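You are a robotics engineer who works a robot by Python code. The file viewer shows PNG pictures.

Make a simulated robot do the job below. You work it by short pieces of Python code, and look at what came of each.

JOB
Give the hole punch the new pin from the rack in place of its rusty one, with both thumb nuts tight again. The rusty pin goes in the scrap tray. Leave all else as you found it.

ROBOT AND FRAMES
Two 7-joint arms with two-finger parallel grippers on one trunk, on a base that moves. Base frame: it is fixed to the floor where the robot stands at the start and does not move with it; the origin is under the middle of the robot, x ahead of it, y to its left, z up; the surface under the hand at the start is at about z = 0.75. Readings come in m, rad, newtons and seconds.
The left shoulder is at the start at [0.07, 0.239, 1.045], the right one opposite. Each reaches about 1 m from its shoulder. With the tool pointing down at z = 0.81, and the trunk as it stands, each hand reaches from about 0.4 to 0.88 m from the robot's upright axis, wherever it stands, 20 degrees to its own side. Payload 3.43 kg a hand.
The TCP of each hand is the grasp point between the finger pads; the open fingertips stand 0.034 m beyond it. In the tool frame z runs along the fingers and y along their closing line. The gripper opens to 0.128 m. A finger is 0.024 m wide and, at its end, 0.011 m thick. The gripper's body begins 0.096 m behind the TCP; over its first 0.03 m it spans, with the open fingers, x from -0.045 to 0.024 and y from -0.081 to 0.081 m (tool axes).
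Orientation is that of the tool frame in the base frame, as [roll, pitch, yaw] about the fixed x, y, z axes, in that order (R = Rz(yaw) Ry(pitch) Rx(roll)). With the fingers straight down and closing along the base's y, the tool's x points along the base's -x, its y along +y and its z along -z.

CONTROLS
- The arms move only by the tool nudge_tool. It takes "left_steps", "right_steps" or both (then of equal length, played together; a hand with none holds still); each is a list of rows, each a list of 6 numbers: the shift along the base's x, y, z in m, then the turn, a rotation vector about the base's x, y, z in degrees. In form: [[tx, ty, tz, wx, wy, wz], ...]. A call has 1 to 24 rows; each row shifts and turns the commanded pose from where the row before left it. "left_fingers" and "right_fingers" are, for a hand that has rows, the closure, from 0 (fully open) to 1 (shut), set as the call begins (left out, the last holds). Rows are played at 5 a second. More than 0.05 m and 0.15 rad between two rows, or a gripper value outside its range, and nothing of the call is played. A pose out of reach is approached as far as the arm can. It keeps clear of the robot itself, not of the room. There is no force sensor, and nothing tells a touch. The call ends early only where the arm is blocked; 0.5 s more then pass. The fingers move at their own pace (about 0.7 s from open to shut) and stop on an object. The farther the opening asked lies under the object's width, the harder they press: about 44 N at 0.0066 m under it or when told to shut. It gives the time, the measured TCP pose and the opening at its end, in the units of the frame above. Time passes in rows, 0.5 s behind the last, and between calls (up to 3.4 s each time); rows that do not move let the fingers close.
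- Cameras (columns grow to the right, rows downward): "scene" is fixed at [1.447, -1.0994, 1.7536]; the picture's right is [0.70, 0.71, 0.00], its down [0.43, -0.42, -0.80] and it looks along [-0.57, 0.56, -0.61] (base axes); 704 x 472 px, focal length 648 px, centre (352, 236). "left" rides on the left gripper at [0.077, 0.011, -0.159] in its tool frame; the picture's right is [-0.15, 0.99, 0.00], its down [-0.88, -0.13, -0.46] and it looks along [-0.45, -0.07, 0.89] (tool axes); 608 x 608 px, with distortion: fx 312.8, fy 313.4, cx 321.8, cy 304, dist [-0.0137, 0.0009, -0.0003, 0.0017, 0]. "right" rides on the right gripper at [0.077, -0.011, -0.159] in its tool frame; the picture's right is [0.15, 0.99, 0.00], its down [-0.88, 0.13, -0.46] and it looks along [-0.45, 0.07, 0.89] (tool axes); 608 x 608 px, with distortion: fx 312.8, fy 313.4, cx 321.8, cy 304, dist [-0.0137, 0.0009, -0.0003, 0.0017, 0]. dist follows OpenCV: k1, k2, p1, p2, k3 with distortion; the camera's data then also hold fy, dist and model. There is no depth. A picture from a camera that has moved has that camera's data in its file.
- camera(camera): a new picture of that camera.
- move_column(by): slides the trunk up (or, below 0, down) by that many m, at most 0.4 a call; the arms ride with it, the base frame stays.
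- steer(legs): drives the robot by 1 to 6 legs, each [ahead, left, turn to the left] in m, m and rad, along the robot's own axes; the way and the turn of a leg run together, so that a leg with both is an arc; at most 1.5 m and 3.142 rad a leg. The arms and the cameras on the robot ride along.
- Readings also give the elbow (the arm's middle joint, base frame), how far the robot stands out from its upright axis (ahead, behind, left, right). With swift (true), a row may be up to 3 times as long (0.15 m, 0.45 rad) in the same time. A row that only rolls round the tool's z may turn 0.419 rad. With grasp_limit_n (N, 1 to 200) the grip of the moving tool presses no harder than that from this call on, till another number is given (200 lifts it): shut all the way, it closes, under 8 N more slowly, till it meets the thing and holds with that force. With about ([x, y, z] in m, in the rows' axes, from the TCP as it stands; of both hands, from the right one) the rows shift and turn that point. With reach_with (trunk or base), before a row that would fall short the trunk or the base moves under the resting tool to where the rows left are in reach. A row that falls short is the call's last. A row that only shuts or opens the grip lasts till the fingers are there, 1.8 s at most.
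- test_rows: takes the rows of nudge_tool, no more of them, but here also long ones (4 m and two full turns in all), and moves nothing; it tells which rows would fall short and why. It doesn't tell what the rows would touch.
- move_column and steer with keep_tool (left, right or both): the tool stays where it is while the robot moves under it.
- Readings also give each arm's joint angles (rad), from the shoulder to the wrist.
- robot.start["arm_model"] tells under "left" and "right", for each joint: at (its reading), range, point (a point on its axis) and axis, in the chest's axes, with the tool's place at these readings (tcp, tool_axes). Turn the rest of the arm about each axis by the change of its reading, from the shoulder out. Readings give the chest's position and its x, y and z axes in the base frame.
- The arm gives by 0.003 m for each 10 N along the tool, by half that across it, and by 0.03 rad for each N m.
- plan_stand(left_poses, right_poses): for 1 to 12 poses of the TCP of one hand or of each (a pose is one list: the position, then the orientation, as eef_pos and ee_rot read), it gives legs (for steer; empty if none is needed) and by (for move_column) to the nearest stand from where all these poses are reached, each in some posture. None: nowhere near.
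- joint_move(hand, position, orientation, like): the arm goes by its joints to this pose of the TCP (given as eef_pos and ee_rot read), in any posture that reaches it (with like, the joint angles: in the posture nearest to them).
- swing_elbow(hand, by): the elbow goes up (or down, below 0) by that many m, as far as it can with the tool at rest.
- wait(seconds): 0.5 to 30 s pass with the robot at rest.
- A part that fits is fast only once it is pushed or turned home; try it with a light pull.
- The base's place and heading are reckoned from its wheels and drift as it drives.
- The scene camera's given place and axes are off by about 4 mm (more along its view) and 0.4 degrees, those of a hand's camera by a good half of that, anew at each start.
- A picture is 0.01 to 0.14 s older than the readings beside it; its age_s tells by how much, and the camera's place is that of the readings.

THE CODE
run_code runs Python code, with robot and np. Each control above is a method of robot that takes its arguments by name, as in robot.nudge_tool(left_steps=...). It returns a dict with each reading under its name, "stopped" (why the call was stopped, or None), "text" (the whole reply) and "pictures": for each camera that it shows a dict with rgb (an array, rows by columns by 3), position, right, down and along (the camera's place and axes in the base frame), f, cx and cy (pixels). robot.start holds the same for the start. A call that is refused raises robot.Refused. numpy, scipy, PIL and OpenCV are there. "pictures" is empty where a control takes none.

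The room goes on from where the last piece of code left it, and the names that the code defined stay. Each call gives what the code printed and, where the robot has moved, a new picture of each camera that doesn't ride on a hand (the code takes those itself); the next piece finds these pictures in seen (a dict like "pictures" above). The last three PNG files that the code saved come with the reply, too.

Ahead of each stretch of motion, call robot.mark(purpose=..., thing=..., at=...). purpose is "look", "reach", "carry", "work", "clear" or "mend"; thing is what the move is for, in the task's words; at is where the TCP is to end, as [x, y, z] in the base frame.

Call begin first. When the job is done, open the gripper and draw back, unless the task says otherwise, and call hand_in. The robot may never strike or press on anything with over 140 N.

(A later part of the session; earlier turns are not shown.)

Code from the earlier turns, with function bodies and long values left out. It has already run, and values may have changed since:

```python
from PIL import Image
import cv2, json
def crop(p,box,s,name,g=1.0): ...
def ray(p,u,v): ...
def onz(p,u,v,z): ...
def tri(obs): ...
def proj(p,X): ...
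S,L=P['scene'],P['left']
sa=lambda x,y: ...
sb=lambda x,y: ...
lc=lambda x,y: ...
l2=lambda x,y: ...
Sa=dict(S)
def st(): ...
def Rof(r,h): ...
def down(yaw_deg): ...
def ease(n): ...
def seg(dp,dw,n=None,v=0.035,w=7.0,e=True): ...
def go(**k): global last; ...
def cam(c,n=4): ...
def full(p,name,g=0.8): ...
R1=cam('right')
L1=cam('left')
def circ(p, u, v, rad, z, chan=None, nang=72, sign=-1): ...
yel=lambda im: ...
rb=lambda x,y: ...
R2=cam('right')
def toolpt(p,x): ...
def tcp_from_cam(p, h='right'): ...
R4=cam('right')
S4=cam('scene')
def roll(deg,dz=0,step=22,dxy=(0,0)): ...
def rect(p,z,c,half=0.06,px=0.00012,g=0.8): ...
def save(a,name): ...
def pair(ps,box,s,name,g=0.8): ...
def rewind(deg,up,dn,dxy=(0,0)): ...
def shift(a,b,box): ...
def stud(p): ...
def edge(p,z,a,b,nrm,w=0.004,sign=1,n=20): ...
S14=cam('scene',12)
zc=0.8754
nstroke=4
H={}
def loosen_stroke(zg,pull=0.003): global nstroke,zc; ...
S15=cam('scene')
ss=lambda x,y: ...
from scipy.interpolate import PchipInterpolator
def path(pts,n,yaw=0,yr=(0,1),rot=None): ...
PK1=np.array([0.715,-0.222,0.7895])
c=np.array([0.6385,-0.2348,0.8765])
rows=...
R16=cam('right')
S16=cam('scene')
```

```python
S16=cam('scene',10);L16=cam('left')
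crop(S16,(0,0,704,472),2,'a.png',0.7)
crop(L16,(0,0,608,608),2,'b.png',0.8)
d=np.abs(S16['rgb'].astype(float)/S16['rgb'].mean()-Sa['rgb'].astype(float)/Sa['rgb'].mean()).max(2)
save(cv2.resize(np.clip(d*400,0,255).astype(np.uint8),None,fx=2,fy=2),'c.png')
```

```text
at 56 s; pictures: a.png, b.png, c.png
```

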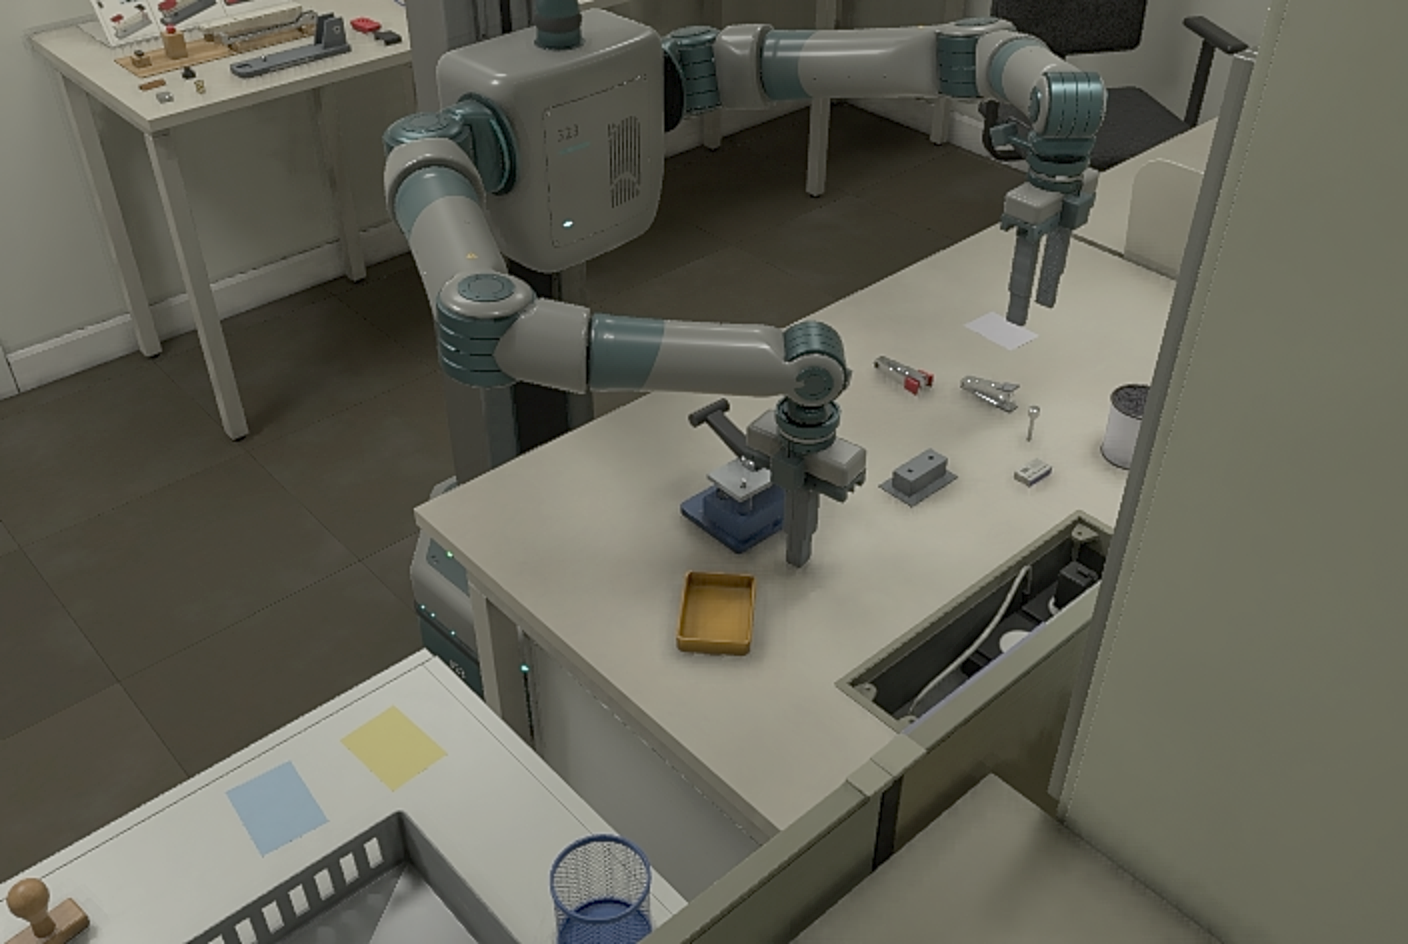

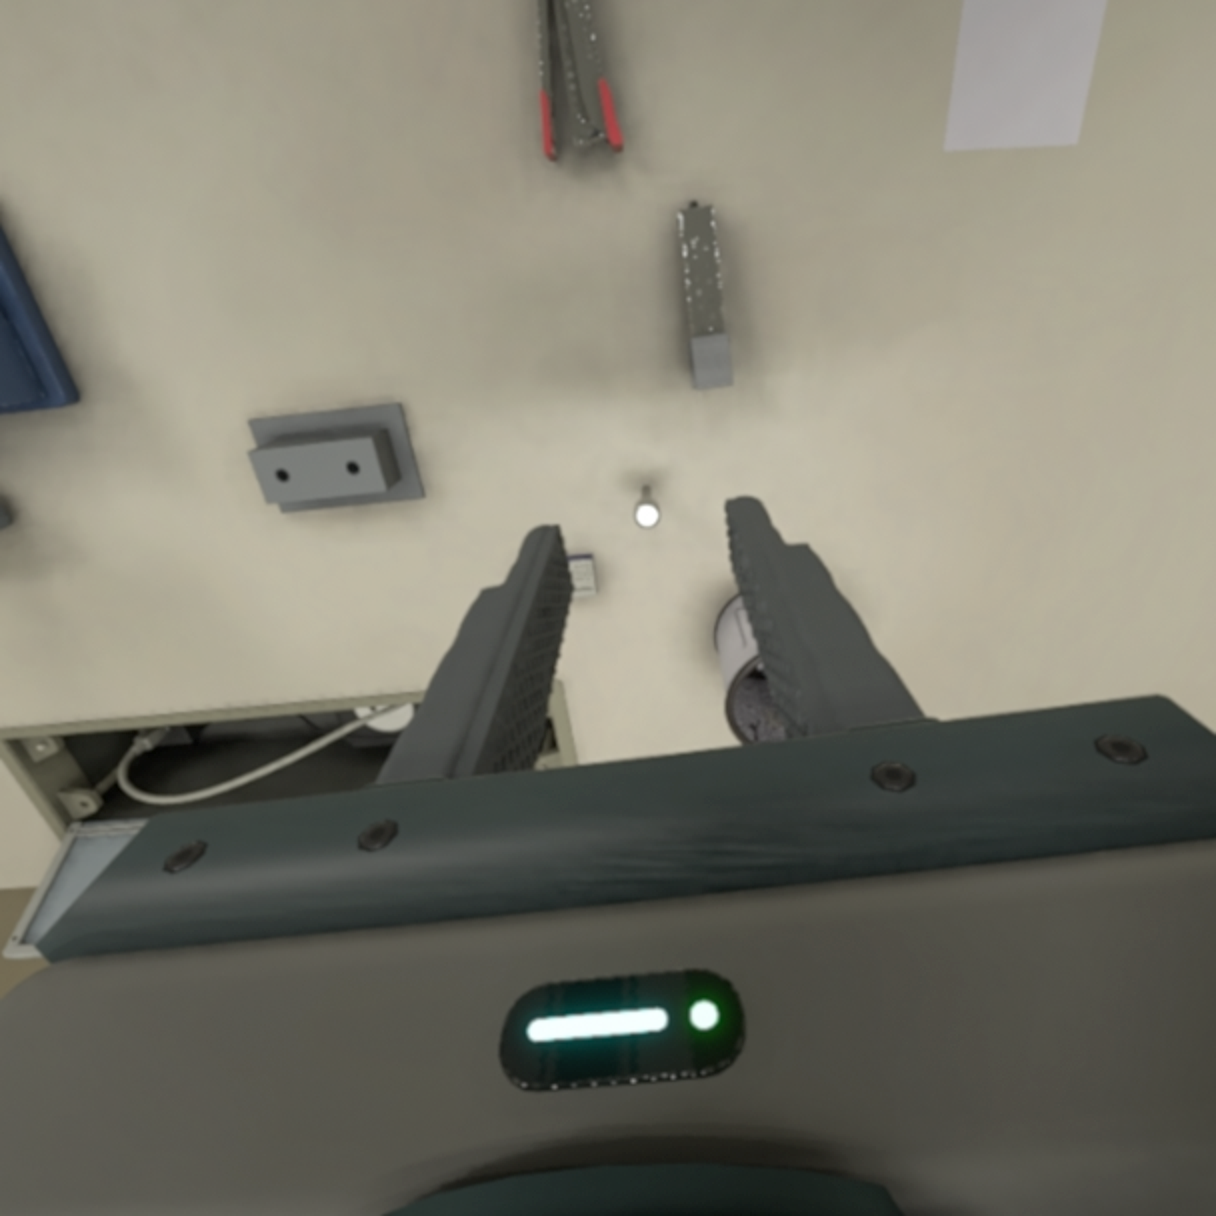

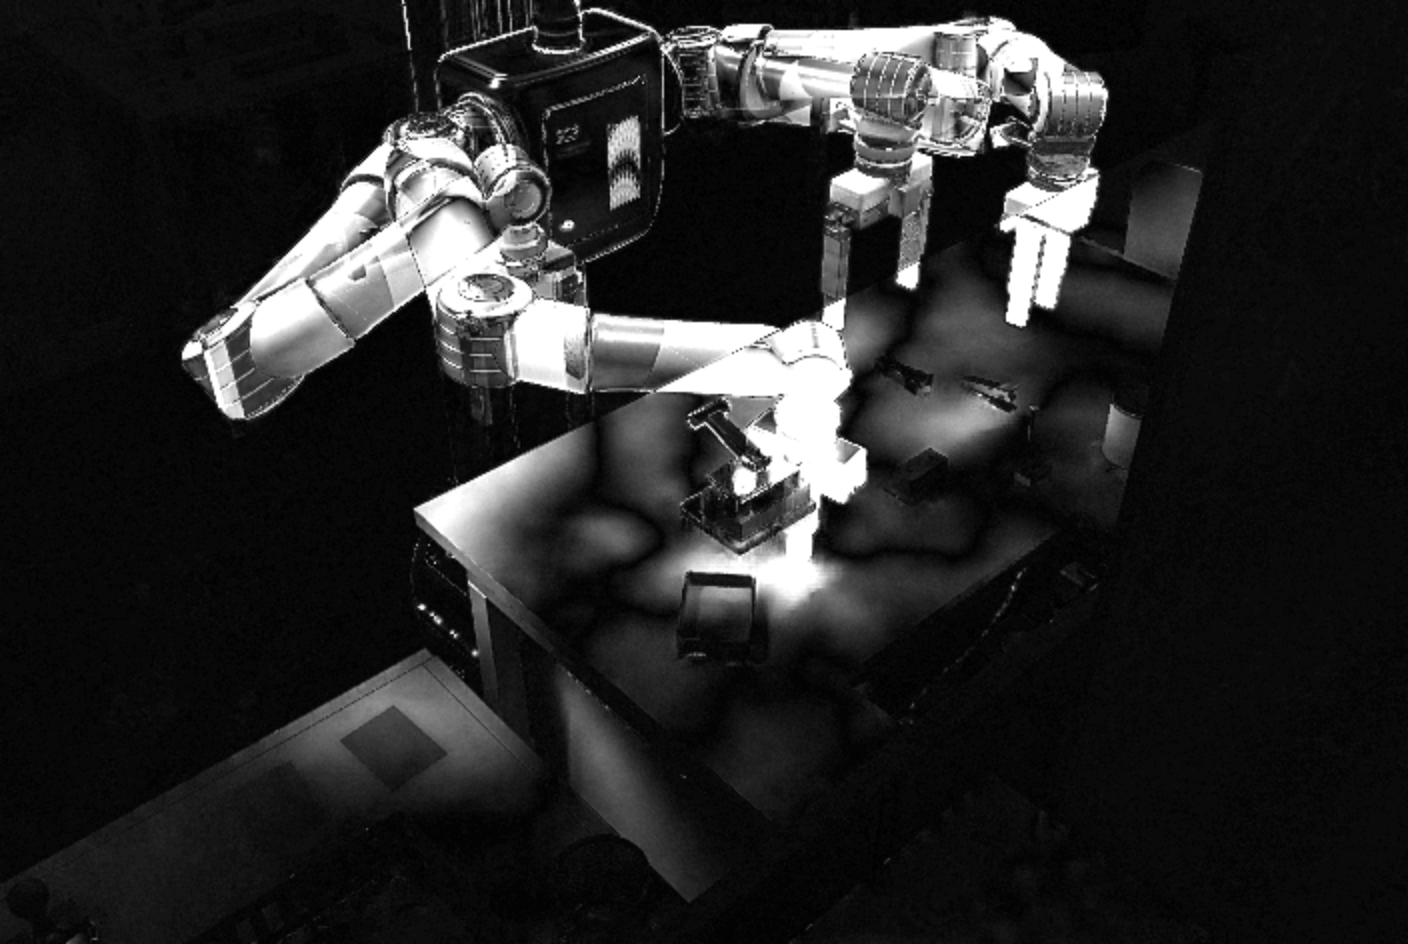

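```python
pair([Sa,S16],(330,278,390,336),12,'a.png',0.7)
pair([Sa,S16],(410,250,560,370),5,'b.png',0.5)
crop(R16,(0,0,608,608),2,'c.png',0.7)
```

```text
at 56 s; pictures: a.png, b.png, c.png
```

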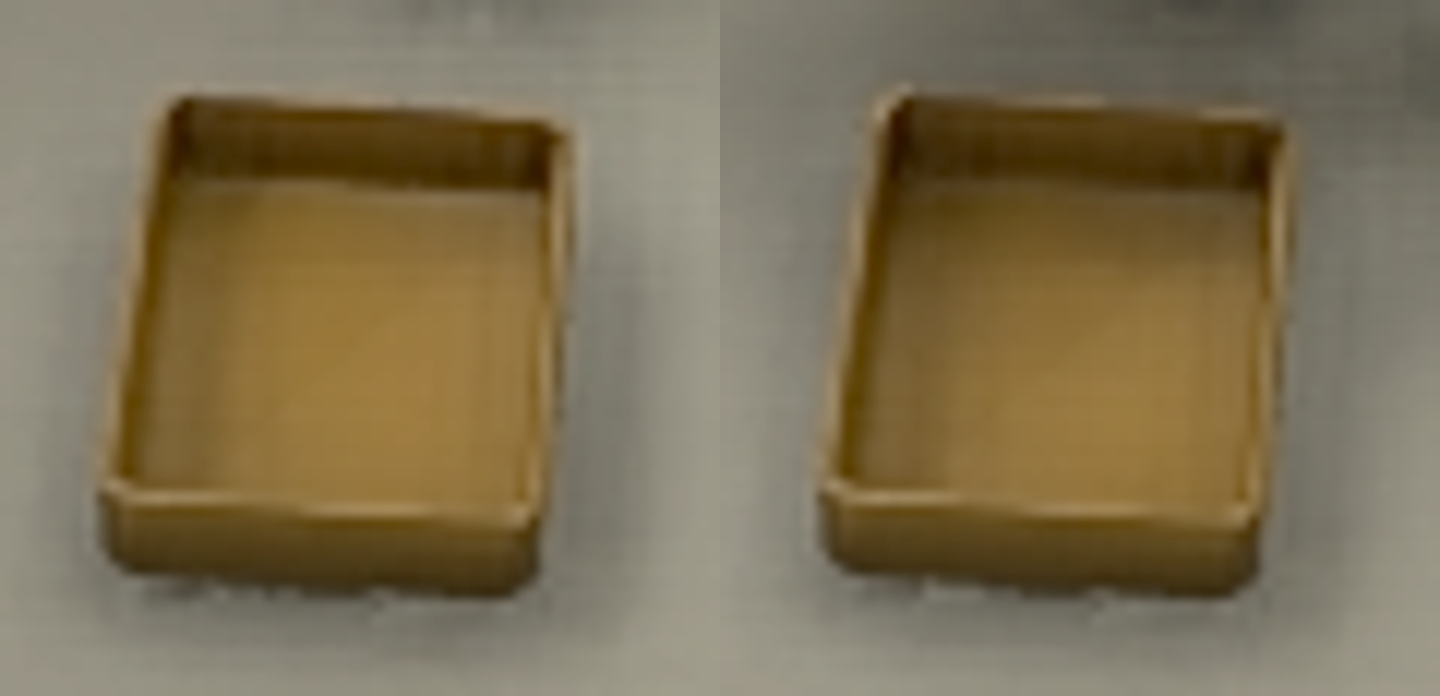

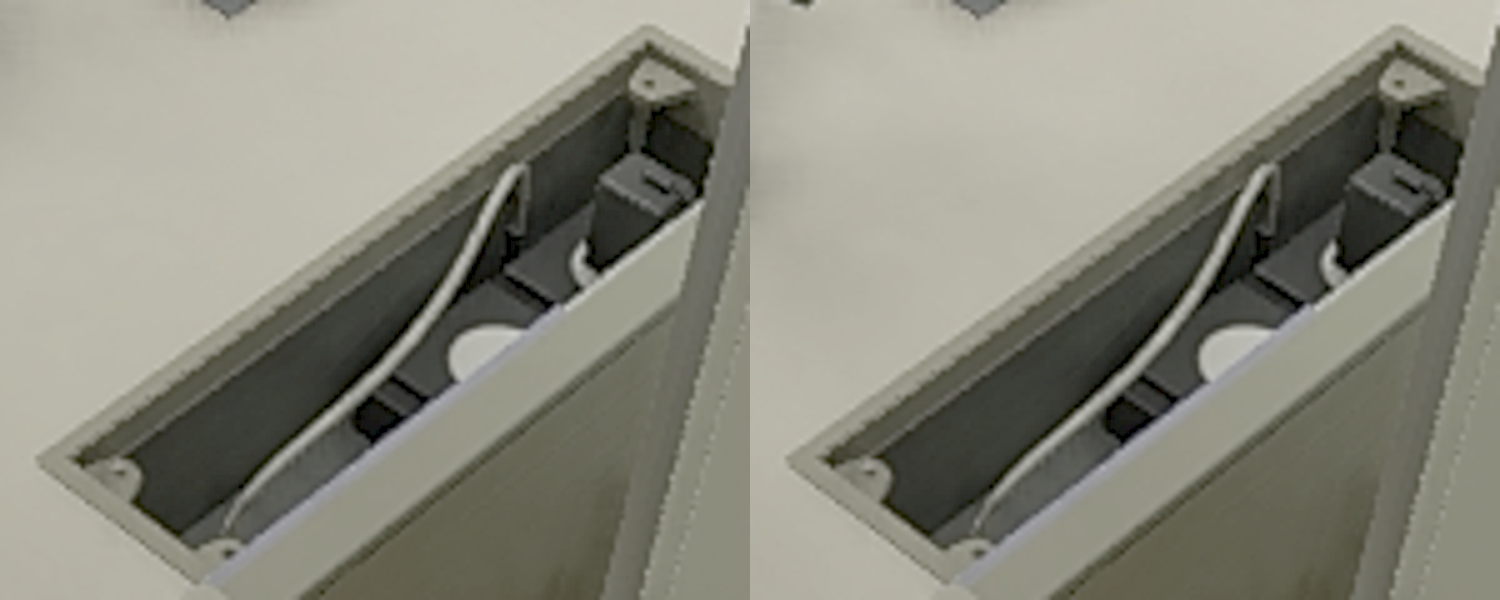

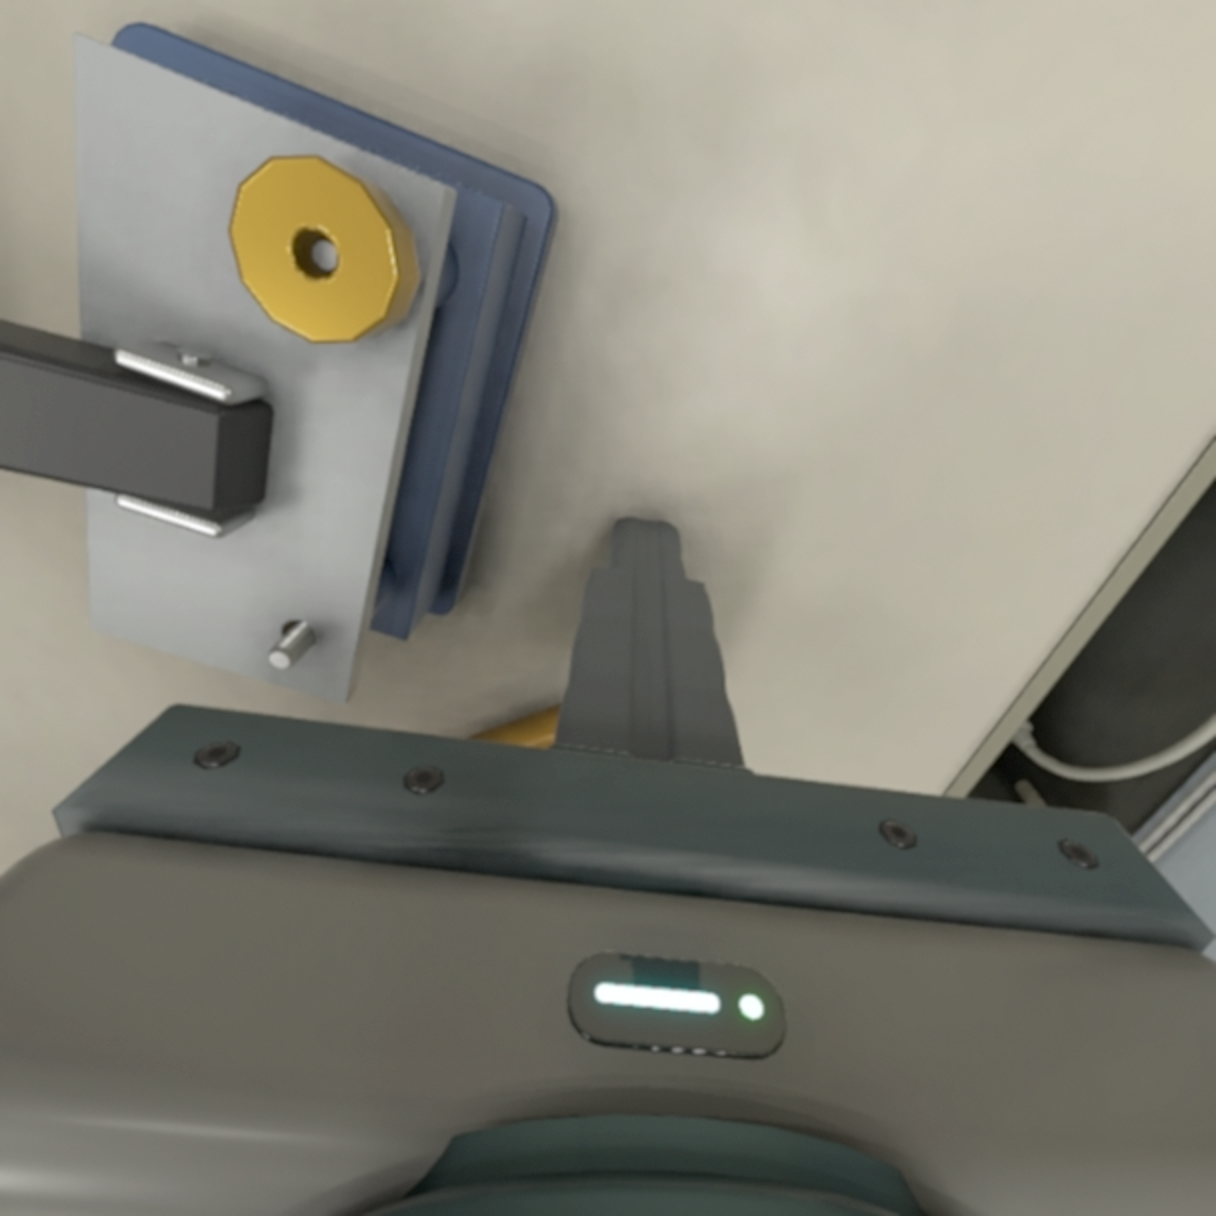

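```python
robot.mark(purpose='mend',thing='dropped thumb nut',at=[0.65,-0.16,1.0])
c=np.array([0.715,-0.222,0.7895])
go(right_steps=path([c,[0.713,-0.218,0.87],[0.69,-0.19,0.96],[0.65,-0.16,1.0]],15,yaw=-100,yr=(0.2,1)),right_fingers=0.5)
R17=cam('right');S17=cam('scene',8)
full(R17,'a.png');crop(S17,(0,0,704,472),2,'b.png',0.7)
```

```text
t 59.6 stopped None
right [ 0.6501 -0.1599  1.0031] [ 3.139 -0.005 -0.03 ] 0.0642 [ 1.922  0.511 -1.618  1.491 -1.283  1.714  1.023]
at 60 s; pictures: scene, a.png, b.png
```

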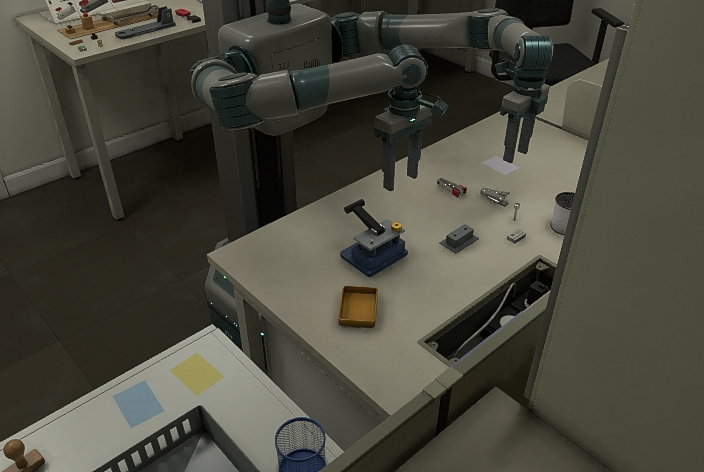

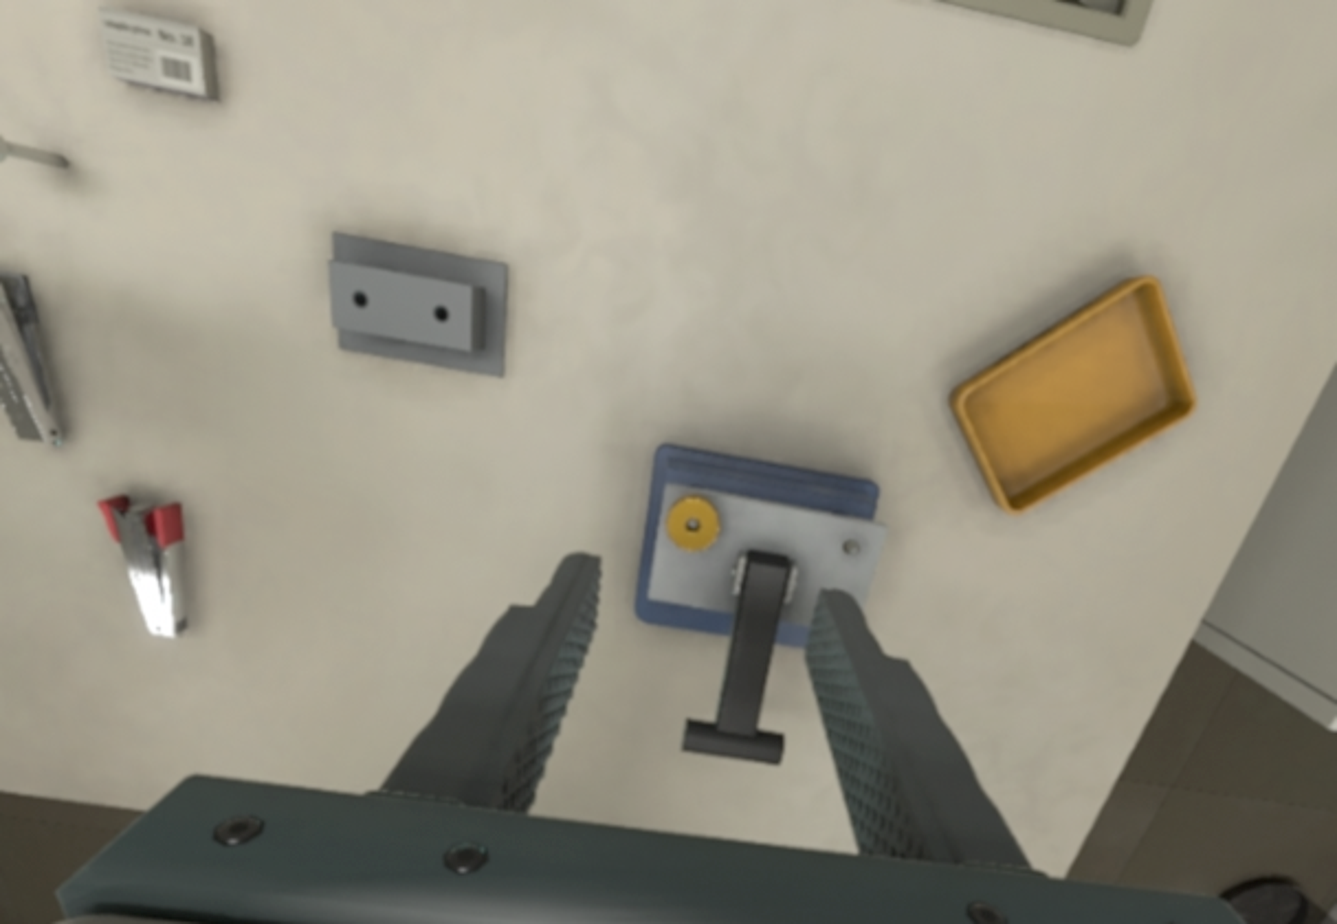

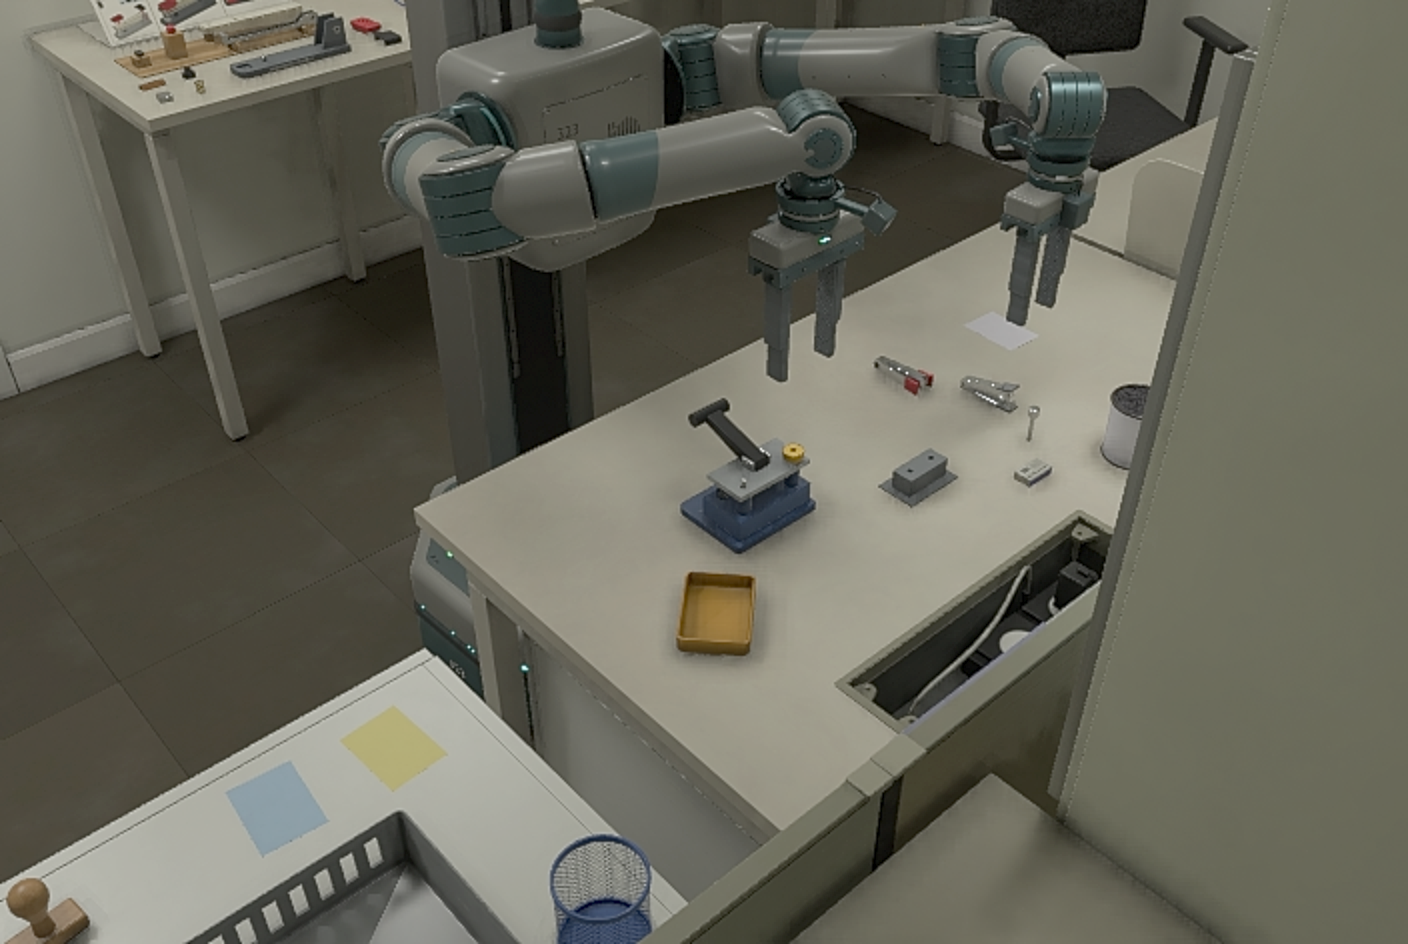

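```python
S17=cam('scene',16)
A=Sa['rgb'].astype(np.float32);B=S17['rgb'].astype(np.float32)
def hp(x): return cv2.GaussianBlur(x,(0,0),0.8)-cv2.GaussianBlur(x,(0,0),4)
ya=hp(yel(A));yb=hp(yel(B))
save(cv2.resize(np.clip(128+(yb-ya)*20,0,255).astype(np.uint8),None,fx=2,fy=2),'a.png')
save(cv2.resize(np.clip(128+(hp(B.mean(2))-hp(A.mean(2)))*20,0,255).astype(np.uint8),None,fx=2,fy=2),'b.png')
crop(R17,(270,185,420,360),7,'c.png',0.6)
```

```text
at 60 s; pictures: a.png, b.png, c.png
```

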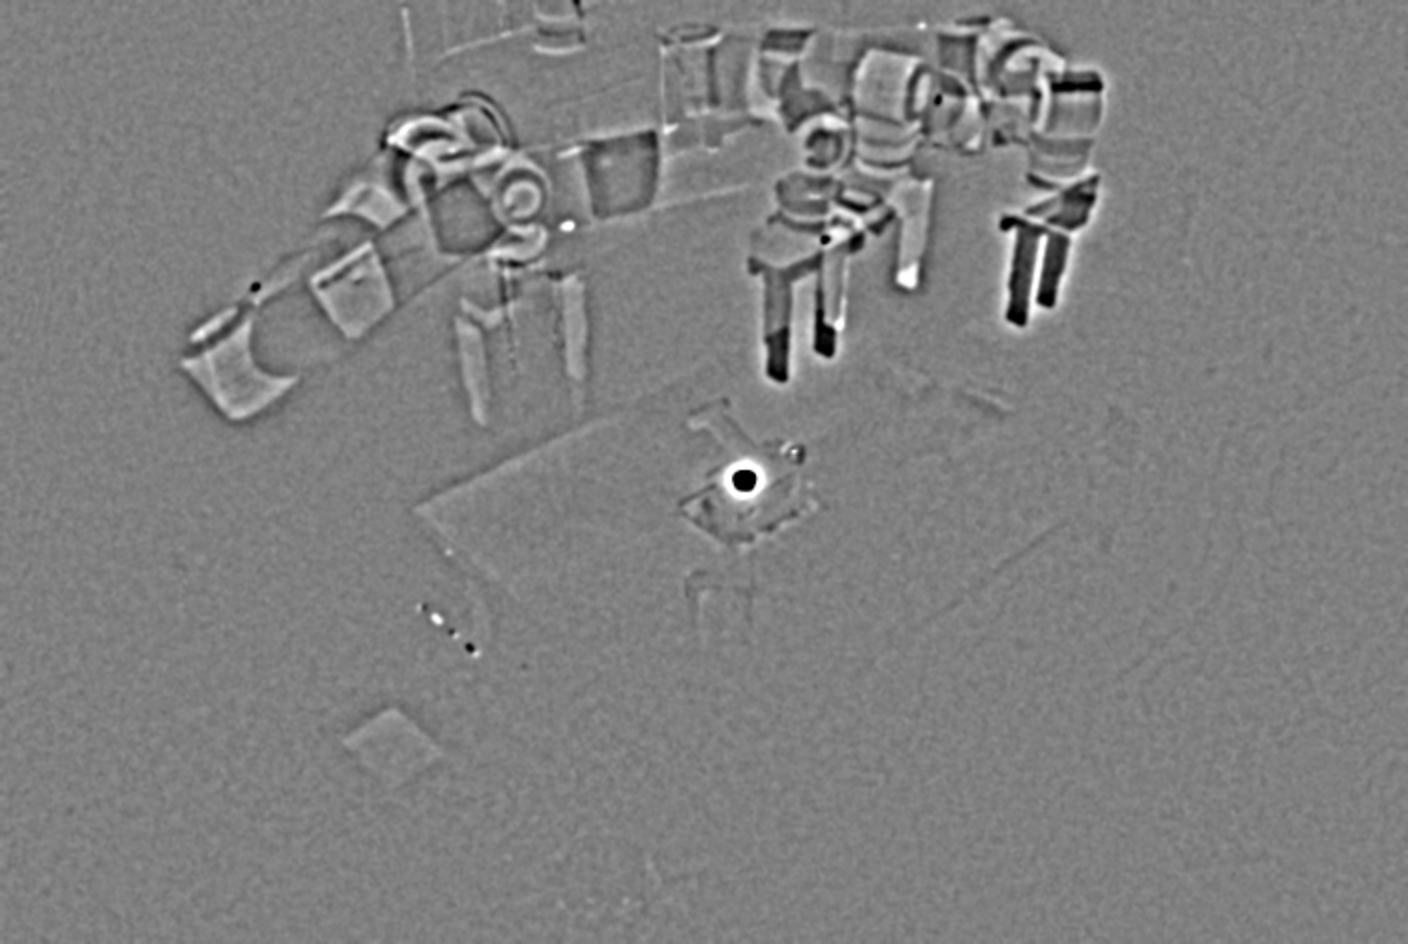

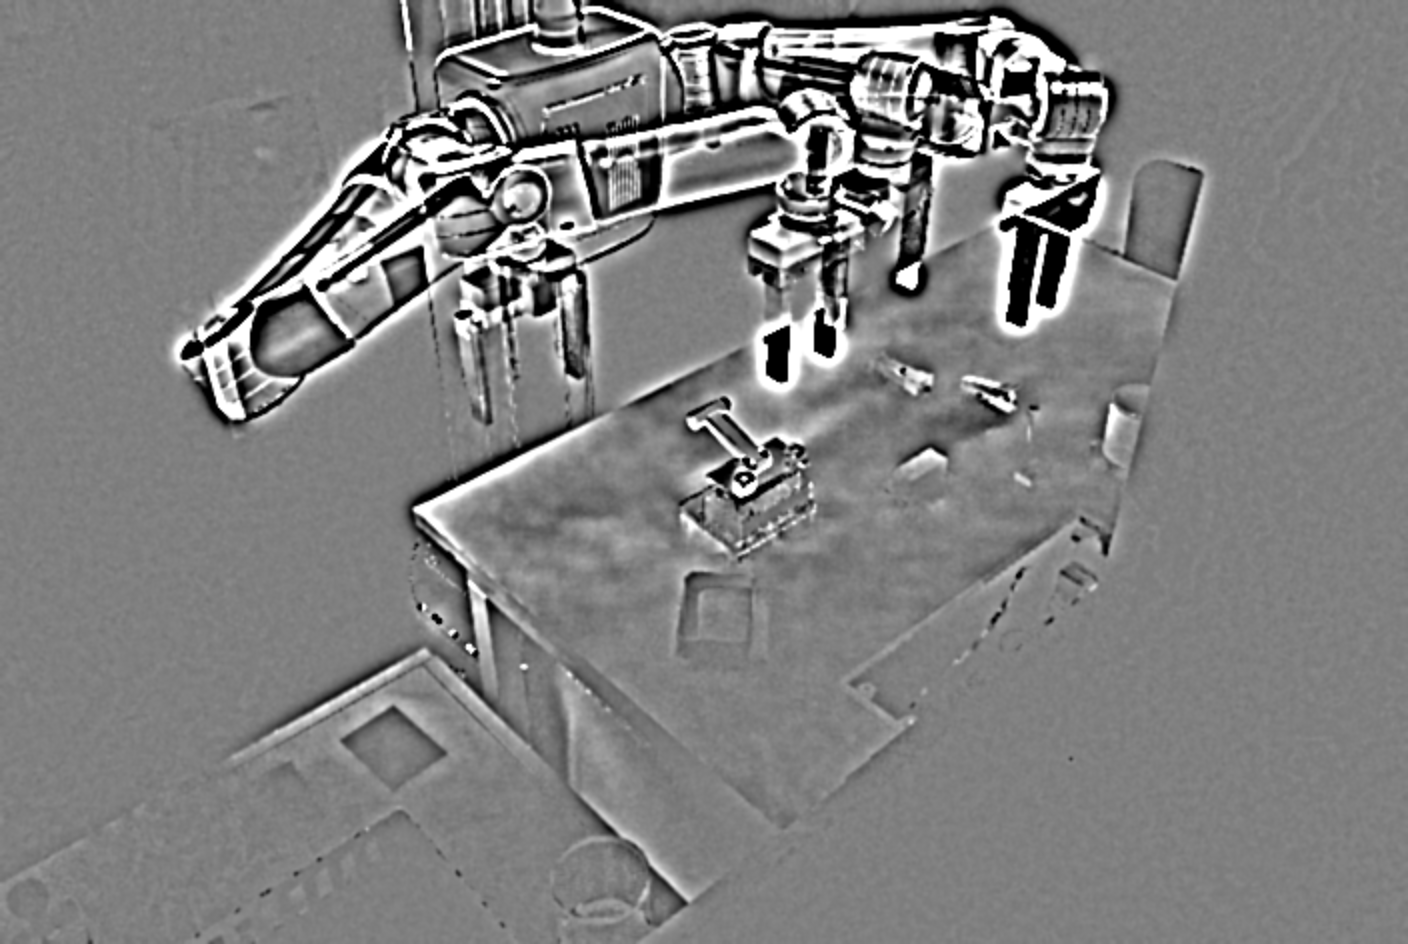

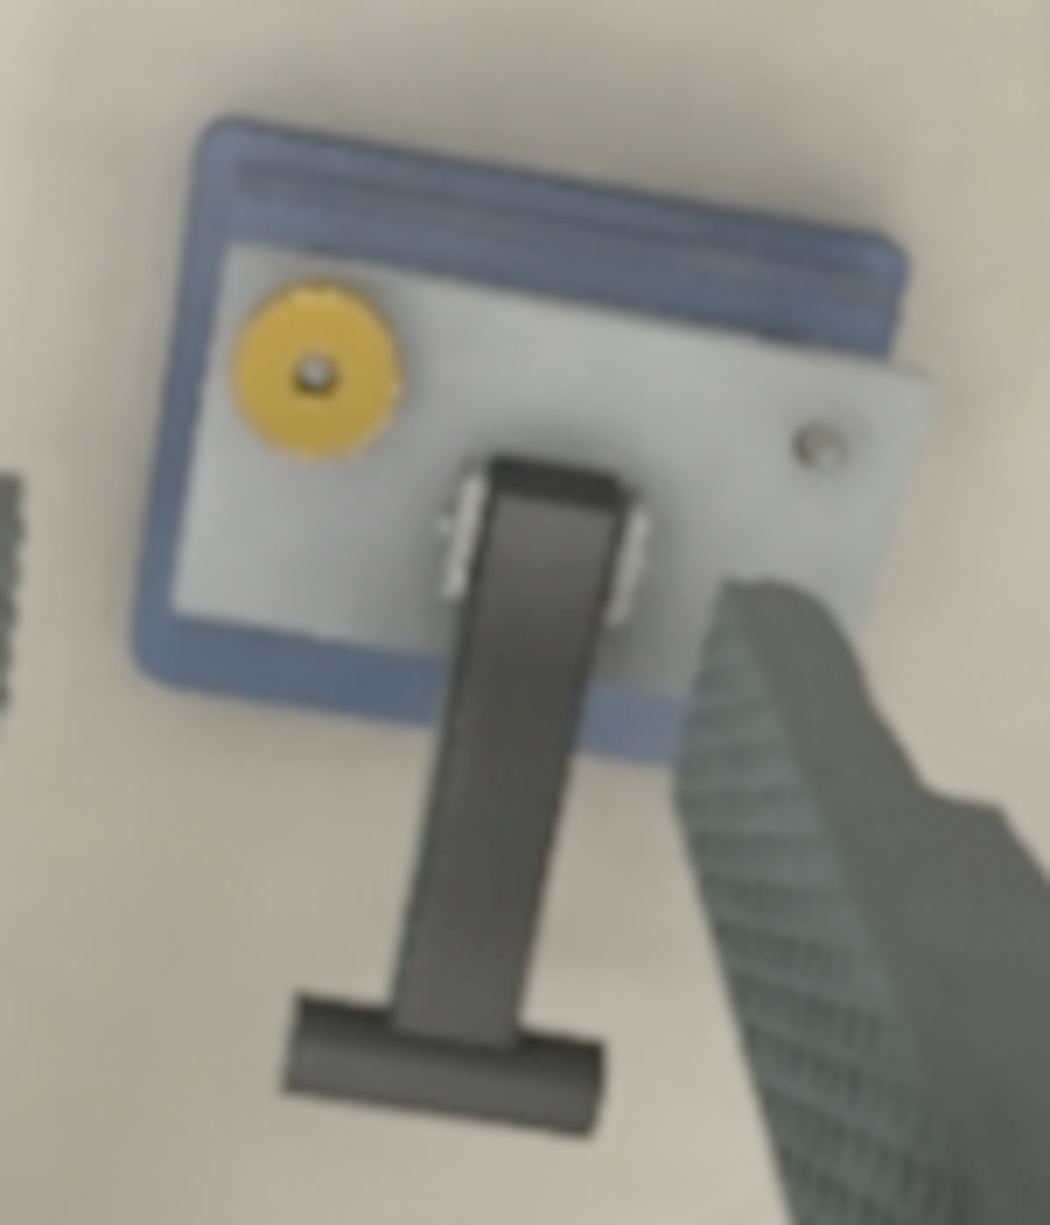

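```python
rows=path([[0.65,-0.16,1.0],[0.85,-0.14,0.95]],8,rot=[0,-20,0])
print(robot.test_rows(right_steps=rows)['text'])
robot.mark(purpose='mend',thing='dropped thumb nut',at=[0.85,-0.14,0.95])
go(right_steps=rows)
R18=cam('right',8)
crop(R18,(0,0,608,420),2.3,'a.png',0.55)
```

```text
every row is in reach
t 61.8 stopped None
right [ 0.8486 -0.1382  0.9496] [-3.132 -0.346 -0.033] 0.0642 [ 1.785  0.271 -1.658  0.953 -1.609  1.395  0.721]
at 62 s; pictures: scene, a.png
```

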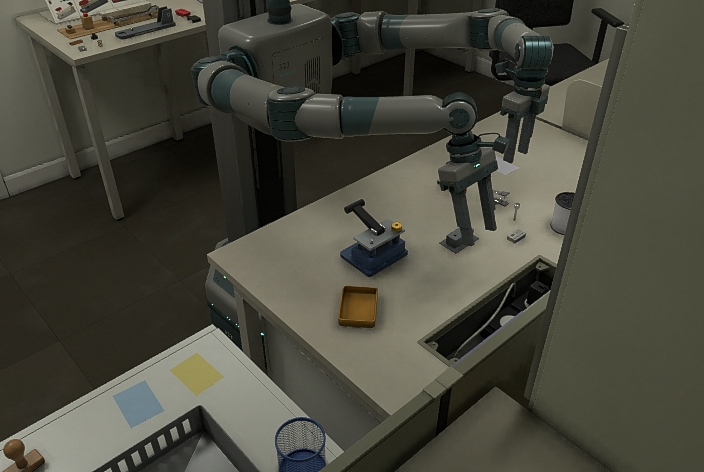

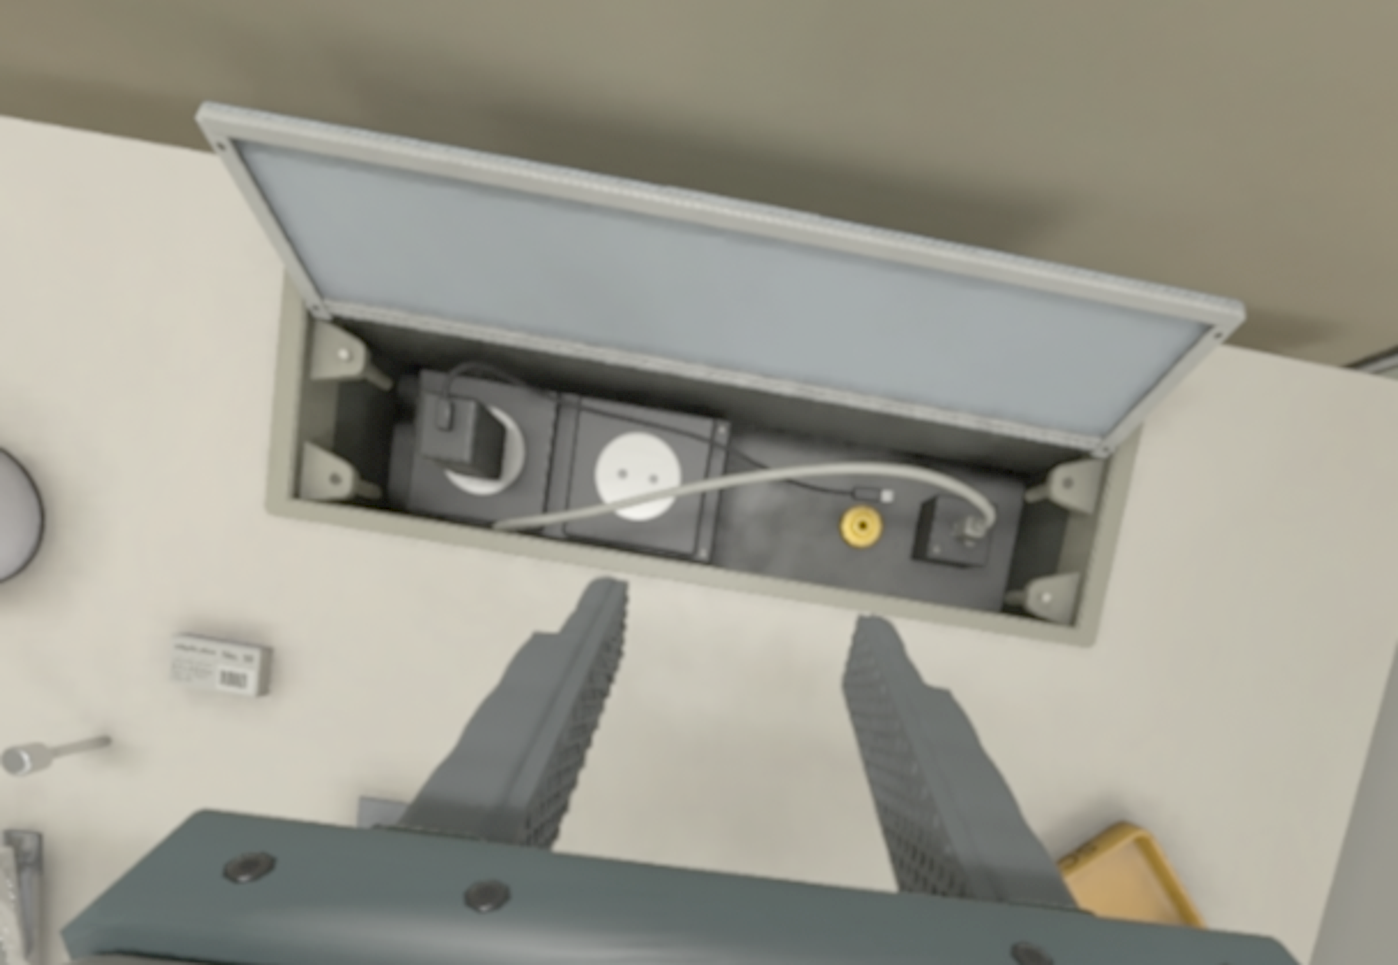

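```python
R18=cam('right',16)
crop(R18,(300,170,480,290),8,'a.png',0.6)
crop(R18,(358,212,392,246),25,'b.png',0.9)
f=lambda x,y:(R18,x/2.3-0.28,y/2.3-0.28)
for z in [0.66,0.68,0.70,0.72]:
    print(z,circ(*f(861,526),0.012,z,yel))
for nm,q in [('outer nearR',(1093,646)),('inner nearR',(1072,626)),('outer nearL',(266,513)),('inner nearL',(295,499)),('hinge R',(1103,450)),('hinge L',(320,312))]:
    print(nm,onz(*f(*q),0.752))
for z in [0.83,0.85,0.87]:
    print('lid top',onz(*f(1243,313),z),onz(*f(200,113),z))
crop(R1,(520,0,608,230),5,'c.png',0.55)
```

```text
0.66 (array([ 0.9273, -0.2174,  0.66  ]), np.float64(0.012200184003309309), array([374.1965, 228.7716]))
0.68 (array([ 0.9246, -0.2135,  0.68  ]), np.float64(0.011698911933271248), array([374.1924, 228.7871]))
0.7 (array([ 0.922 , -0.2096,  0.7   ]), np.float64(0.011160546339282193), array([374.1922, 228.7896]))
0.72 (array([ 0.9194, -0.2057,  0.72  ]), np.float64(0.01062780848081694), array([374.1966, 228.79  ]))
outer nearR [ 0.8678 -0.3308  0.752 ]
inner nearR [ 0.877  -0.3177  0.752 ]
outer nearL [0.8892 0.0986 0.752 ]
inner nearL [0.8976 0.0846 0.752 ]
hinge R [ 0.9677 -0.3191  0.752 ]
hinge L [0.9873 0.076  0.752 ]
lid top [ 1.0061 -0.3274  0.83  ] [1.0273 0.0808 0.83  ]
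lid top [ 0.9967 -0.3139  0.85  ] [1.0165 0.0668 0.85  ]
lid top [ 0.9872 -0.3003  0.87  ] [1.0056 0.0528 0.87  ]
at 62 s; pictures: a.png, b.png, c.png
```

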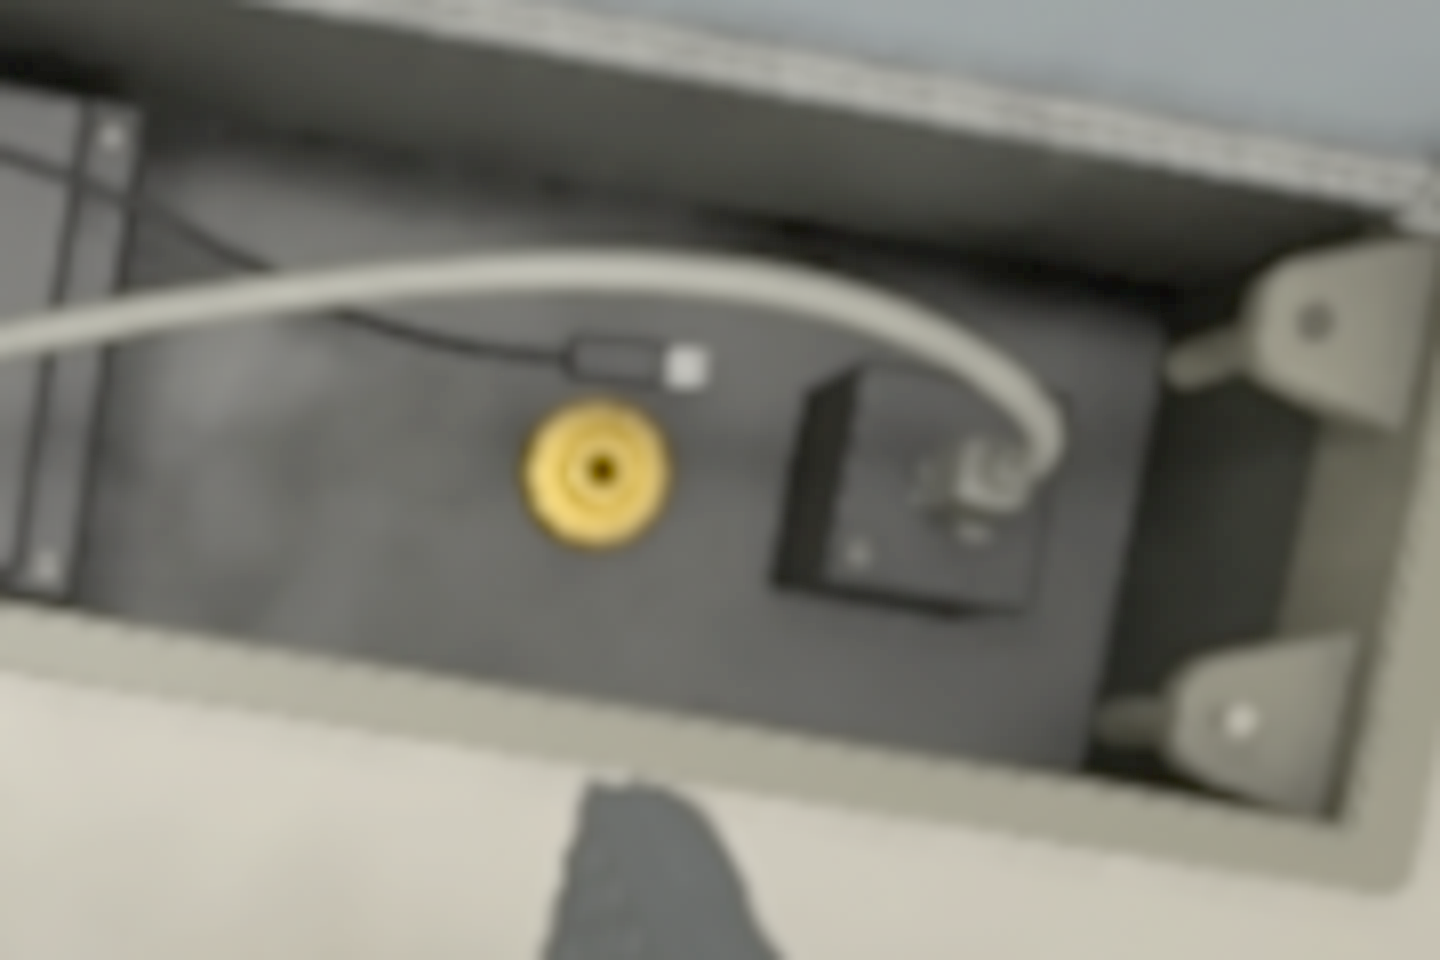

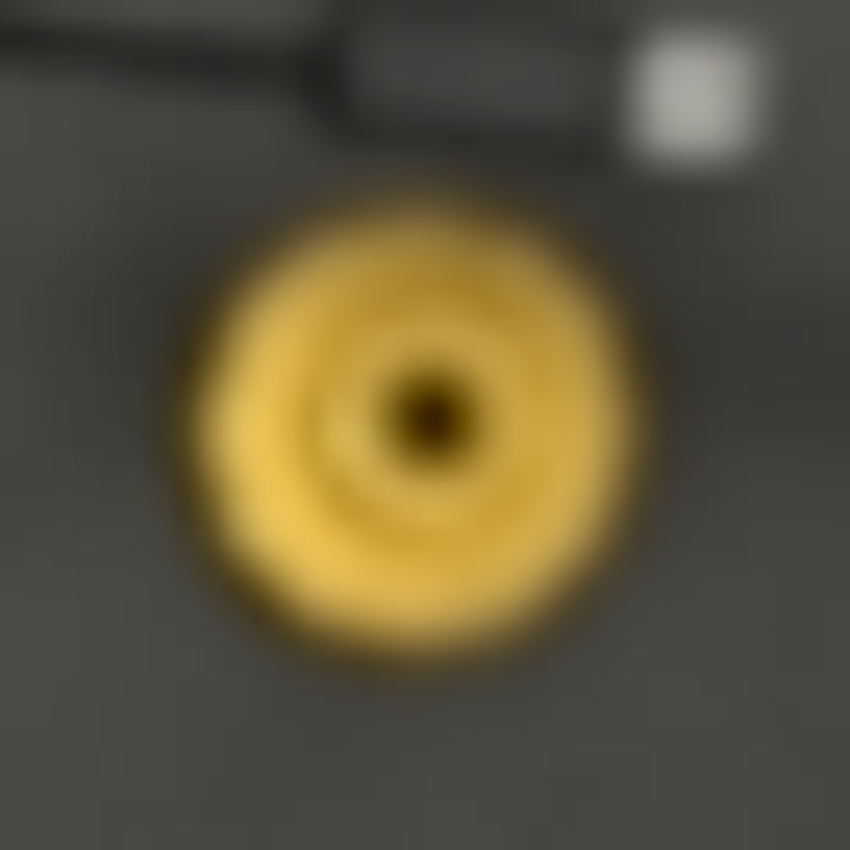

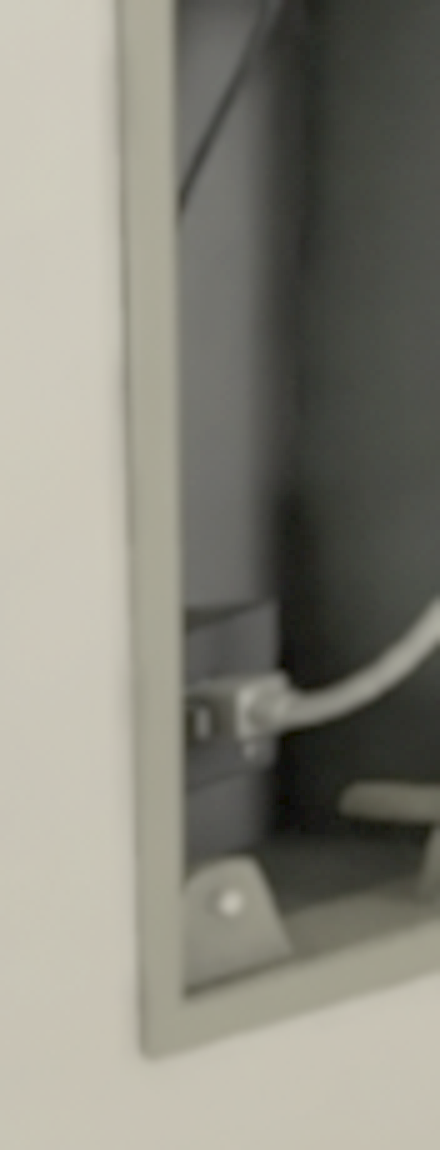

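```python
from PIL import ImageDraw
def overlay(p,box,s,polys,name=None,g=0.7):
    im=Image.fromarray(p['rgb']).crop(box);im=im.resize((int(im.width*s),int(im.height*s)),Image.BICUBIC)
    im=Image.fromarray(((np.asarray(im)/255.)**g*255).astype(np.uint8));d=ImageDraw.Draw(im)
    for poly,col in polys:
        uv=(proj(p,np.array(poly))-np.array(box[:2])+0.5)*s
        if len(uv)==1: d.ellipse([uv[0,0]-3,uv[0,1]-3,uv[0,0]+3,uv[0,1]+3],outline=col)
        else: d.line([tuple(q) for q in uv],fill=col,width=1)
    if name: im.save(name)
    return np.asarray(im)
def fingers(tcp,R,o):
    out=[]
    for s in (-1,1):
        q=[(0.012,s*o/2,0.034),(0.012,s*(o/2+0.011),0.034),(-0.012,s*(o/2+0.011),0.034),(-0.012,s*o/2,0.034),(0.012,s*o/2,0.034),(0.012,s*o/2,0.0)]
        out.append((tcp+R.apply(q),'red'))
    return out
def ring(c,r,ax=None,n=24):
    a=np.linspace(0,2*np.pi,n+1);q=np.c_[r*np.cos(a),r*np.sin(a),0*a]
    return np.array(c)+(q if ax is None else ax.apply(q))
pl=[(0.5945,-0.2495,0.8305),(0.6545,-0.2525,0.8305),(0.6575,-0.1415,0.8305),(0.5975,-0.1385,0.8305),(0.5945,-0.2495,0.8305)]
A=overlay(S4,(350,215,410,260),12,fingers(R4['tcp'],R4['R'],0.0228)+[(pl,'lime'),(ring([0.6425,-0.156,0.8455],0.012),'cyan')])
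B=overlay(S16,(375,250,425,295),12,fingers(R16['tcp'],R16['R'],0.0))
save(np.hstack([A,B]),'a.png')
overlay(R16,(90,50,240,200),7,[(pl,'lime'),(ring([0.6425,-0.156,0.8455],0.012),'cyan'),(ring([0.6425,-0.156,0.8355],0.012),'red')],'b.png',0.9)
crop(Sa,(360,215,410,255),24,'c.png',0.8)
```

```text
at 62 s; pictures: a.png, b.png, c.png
```

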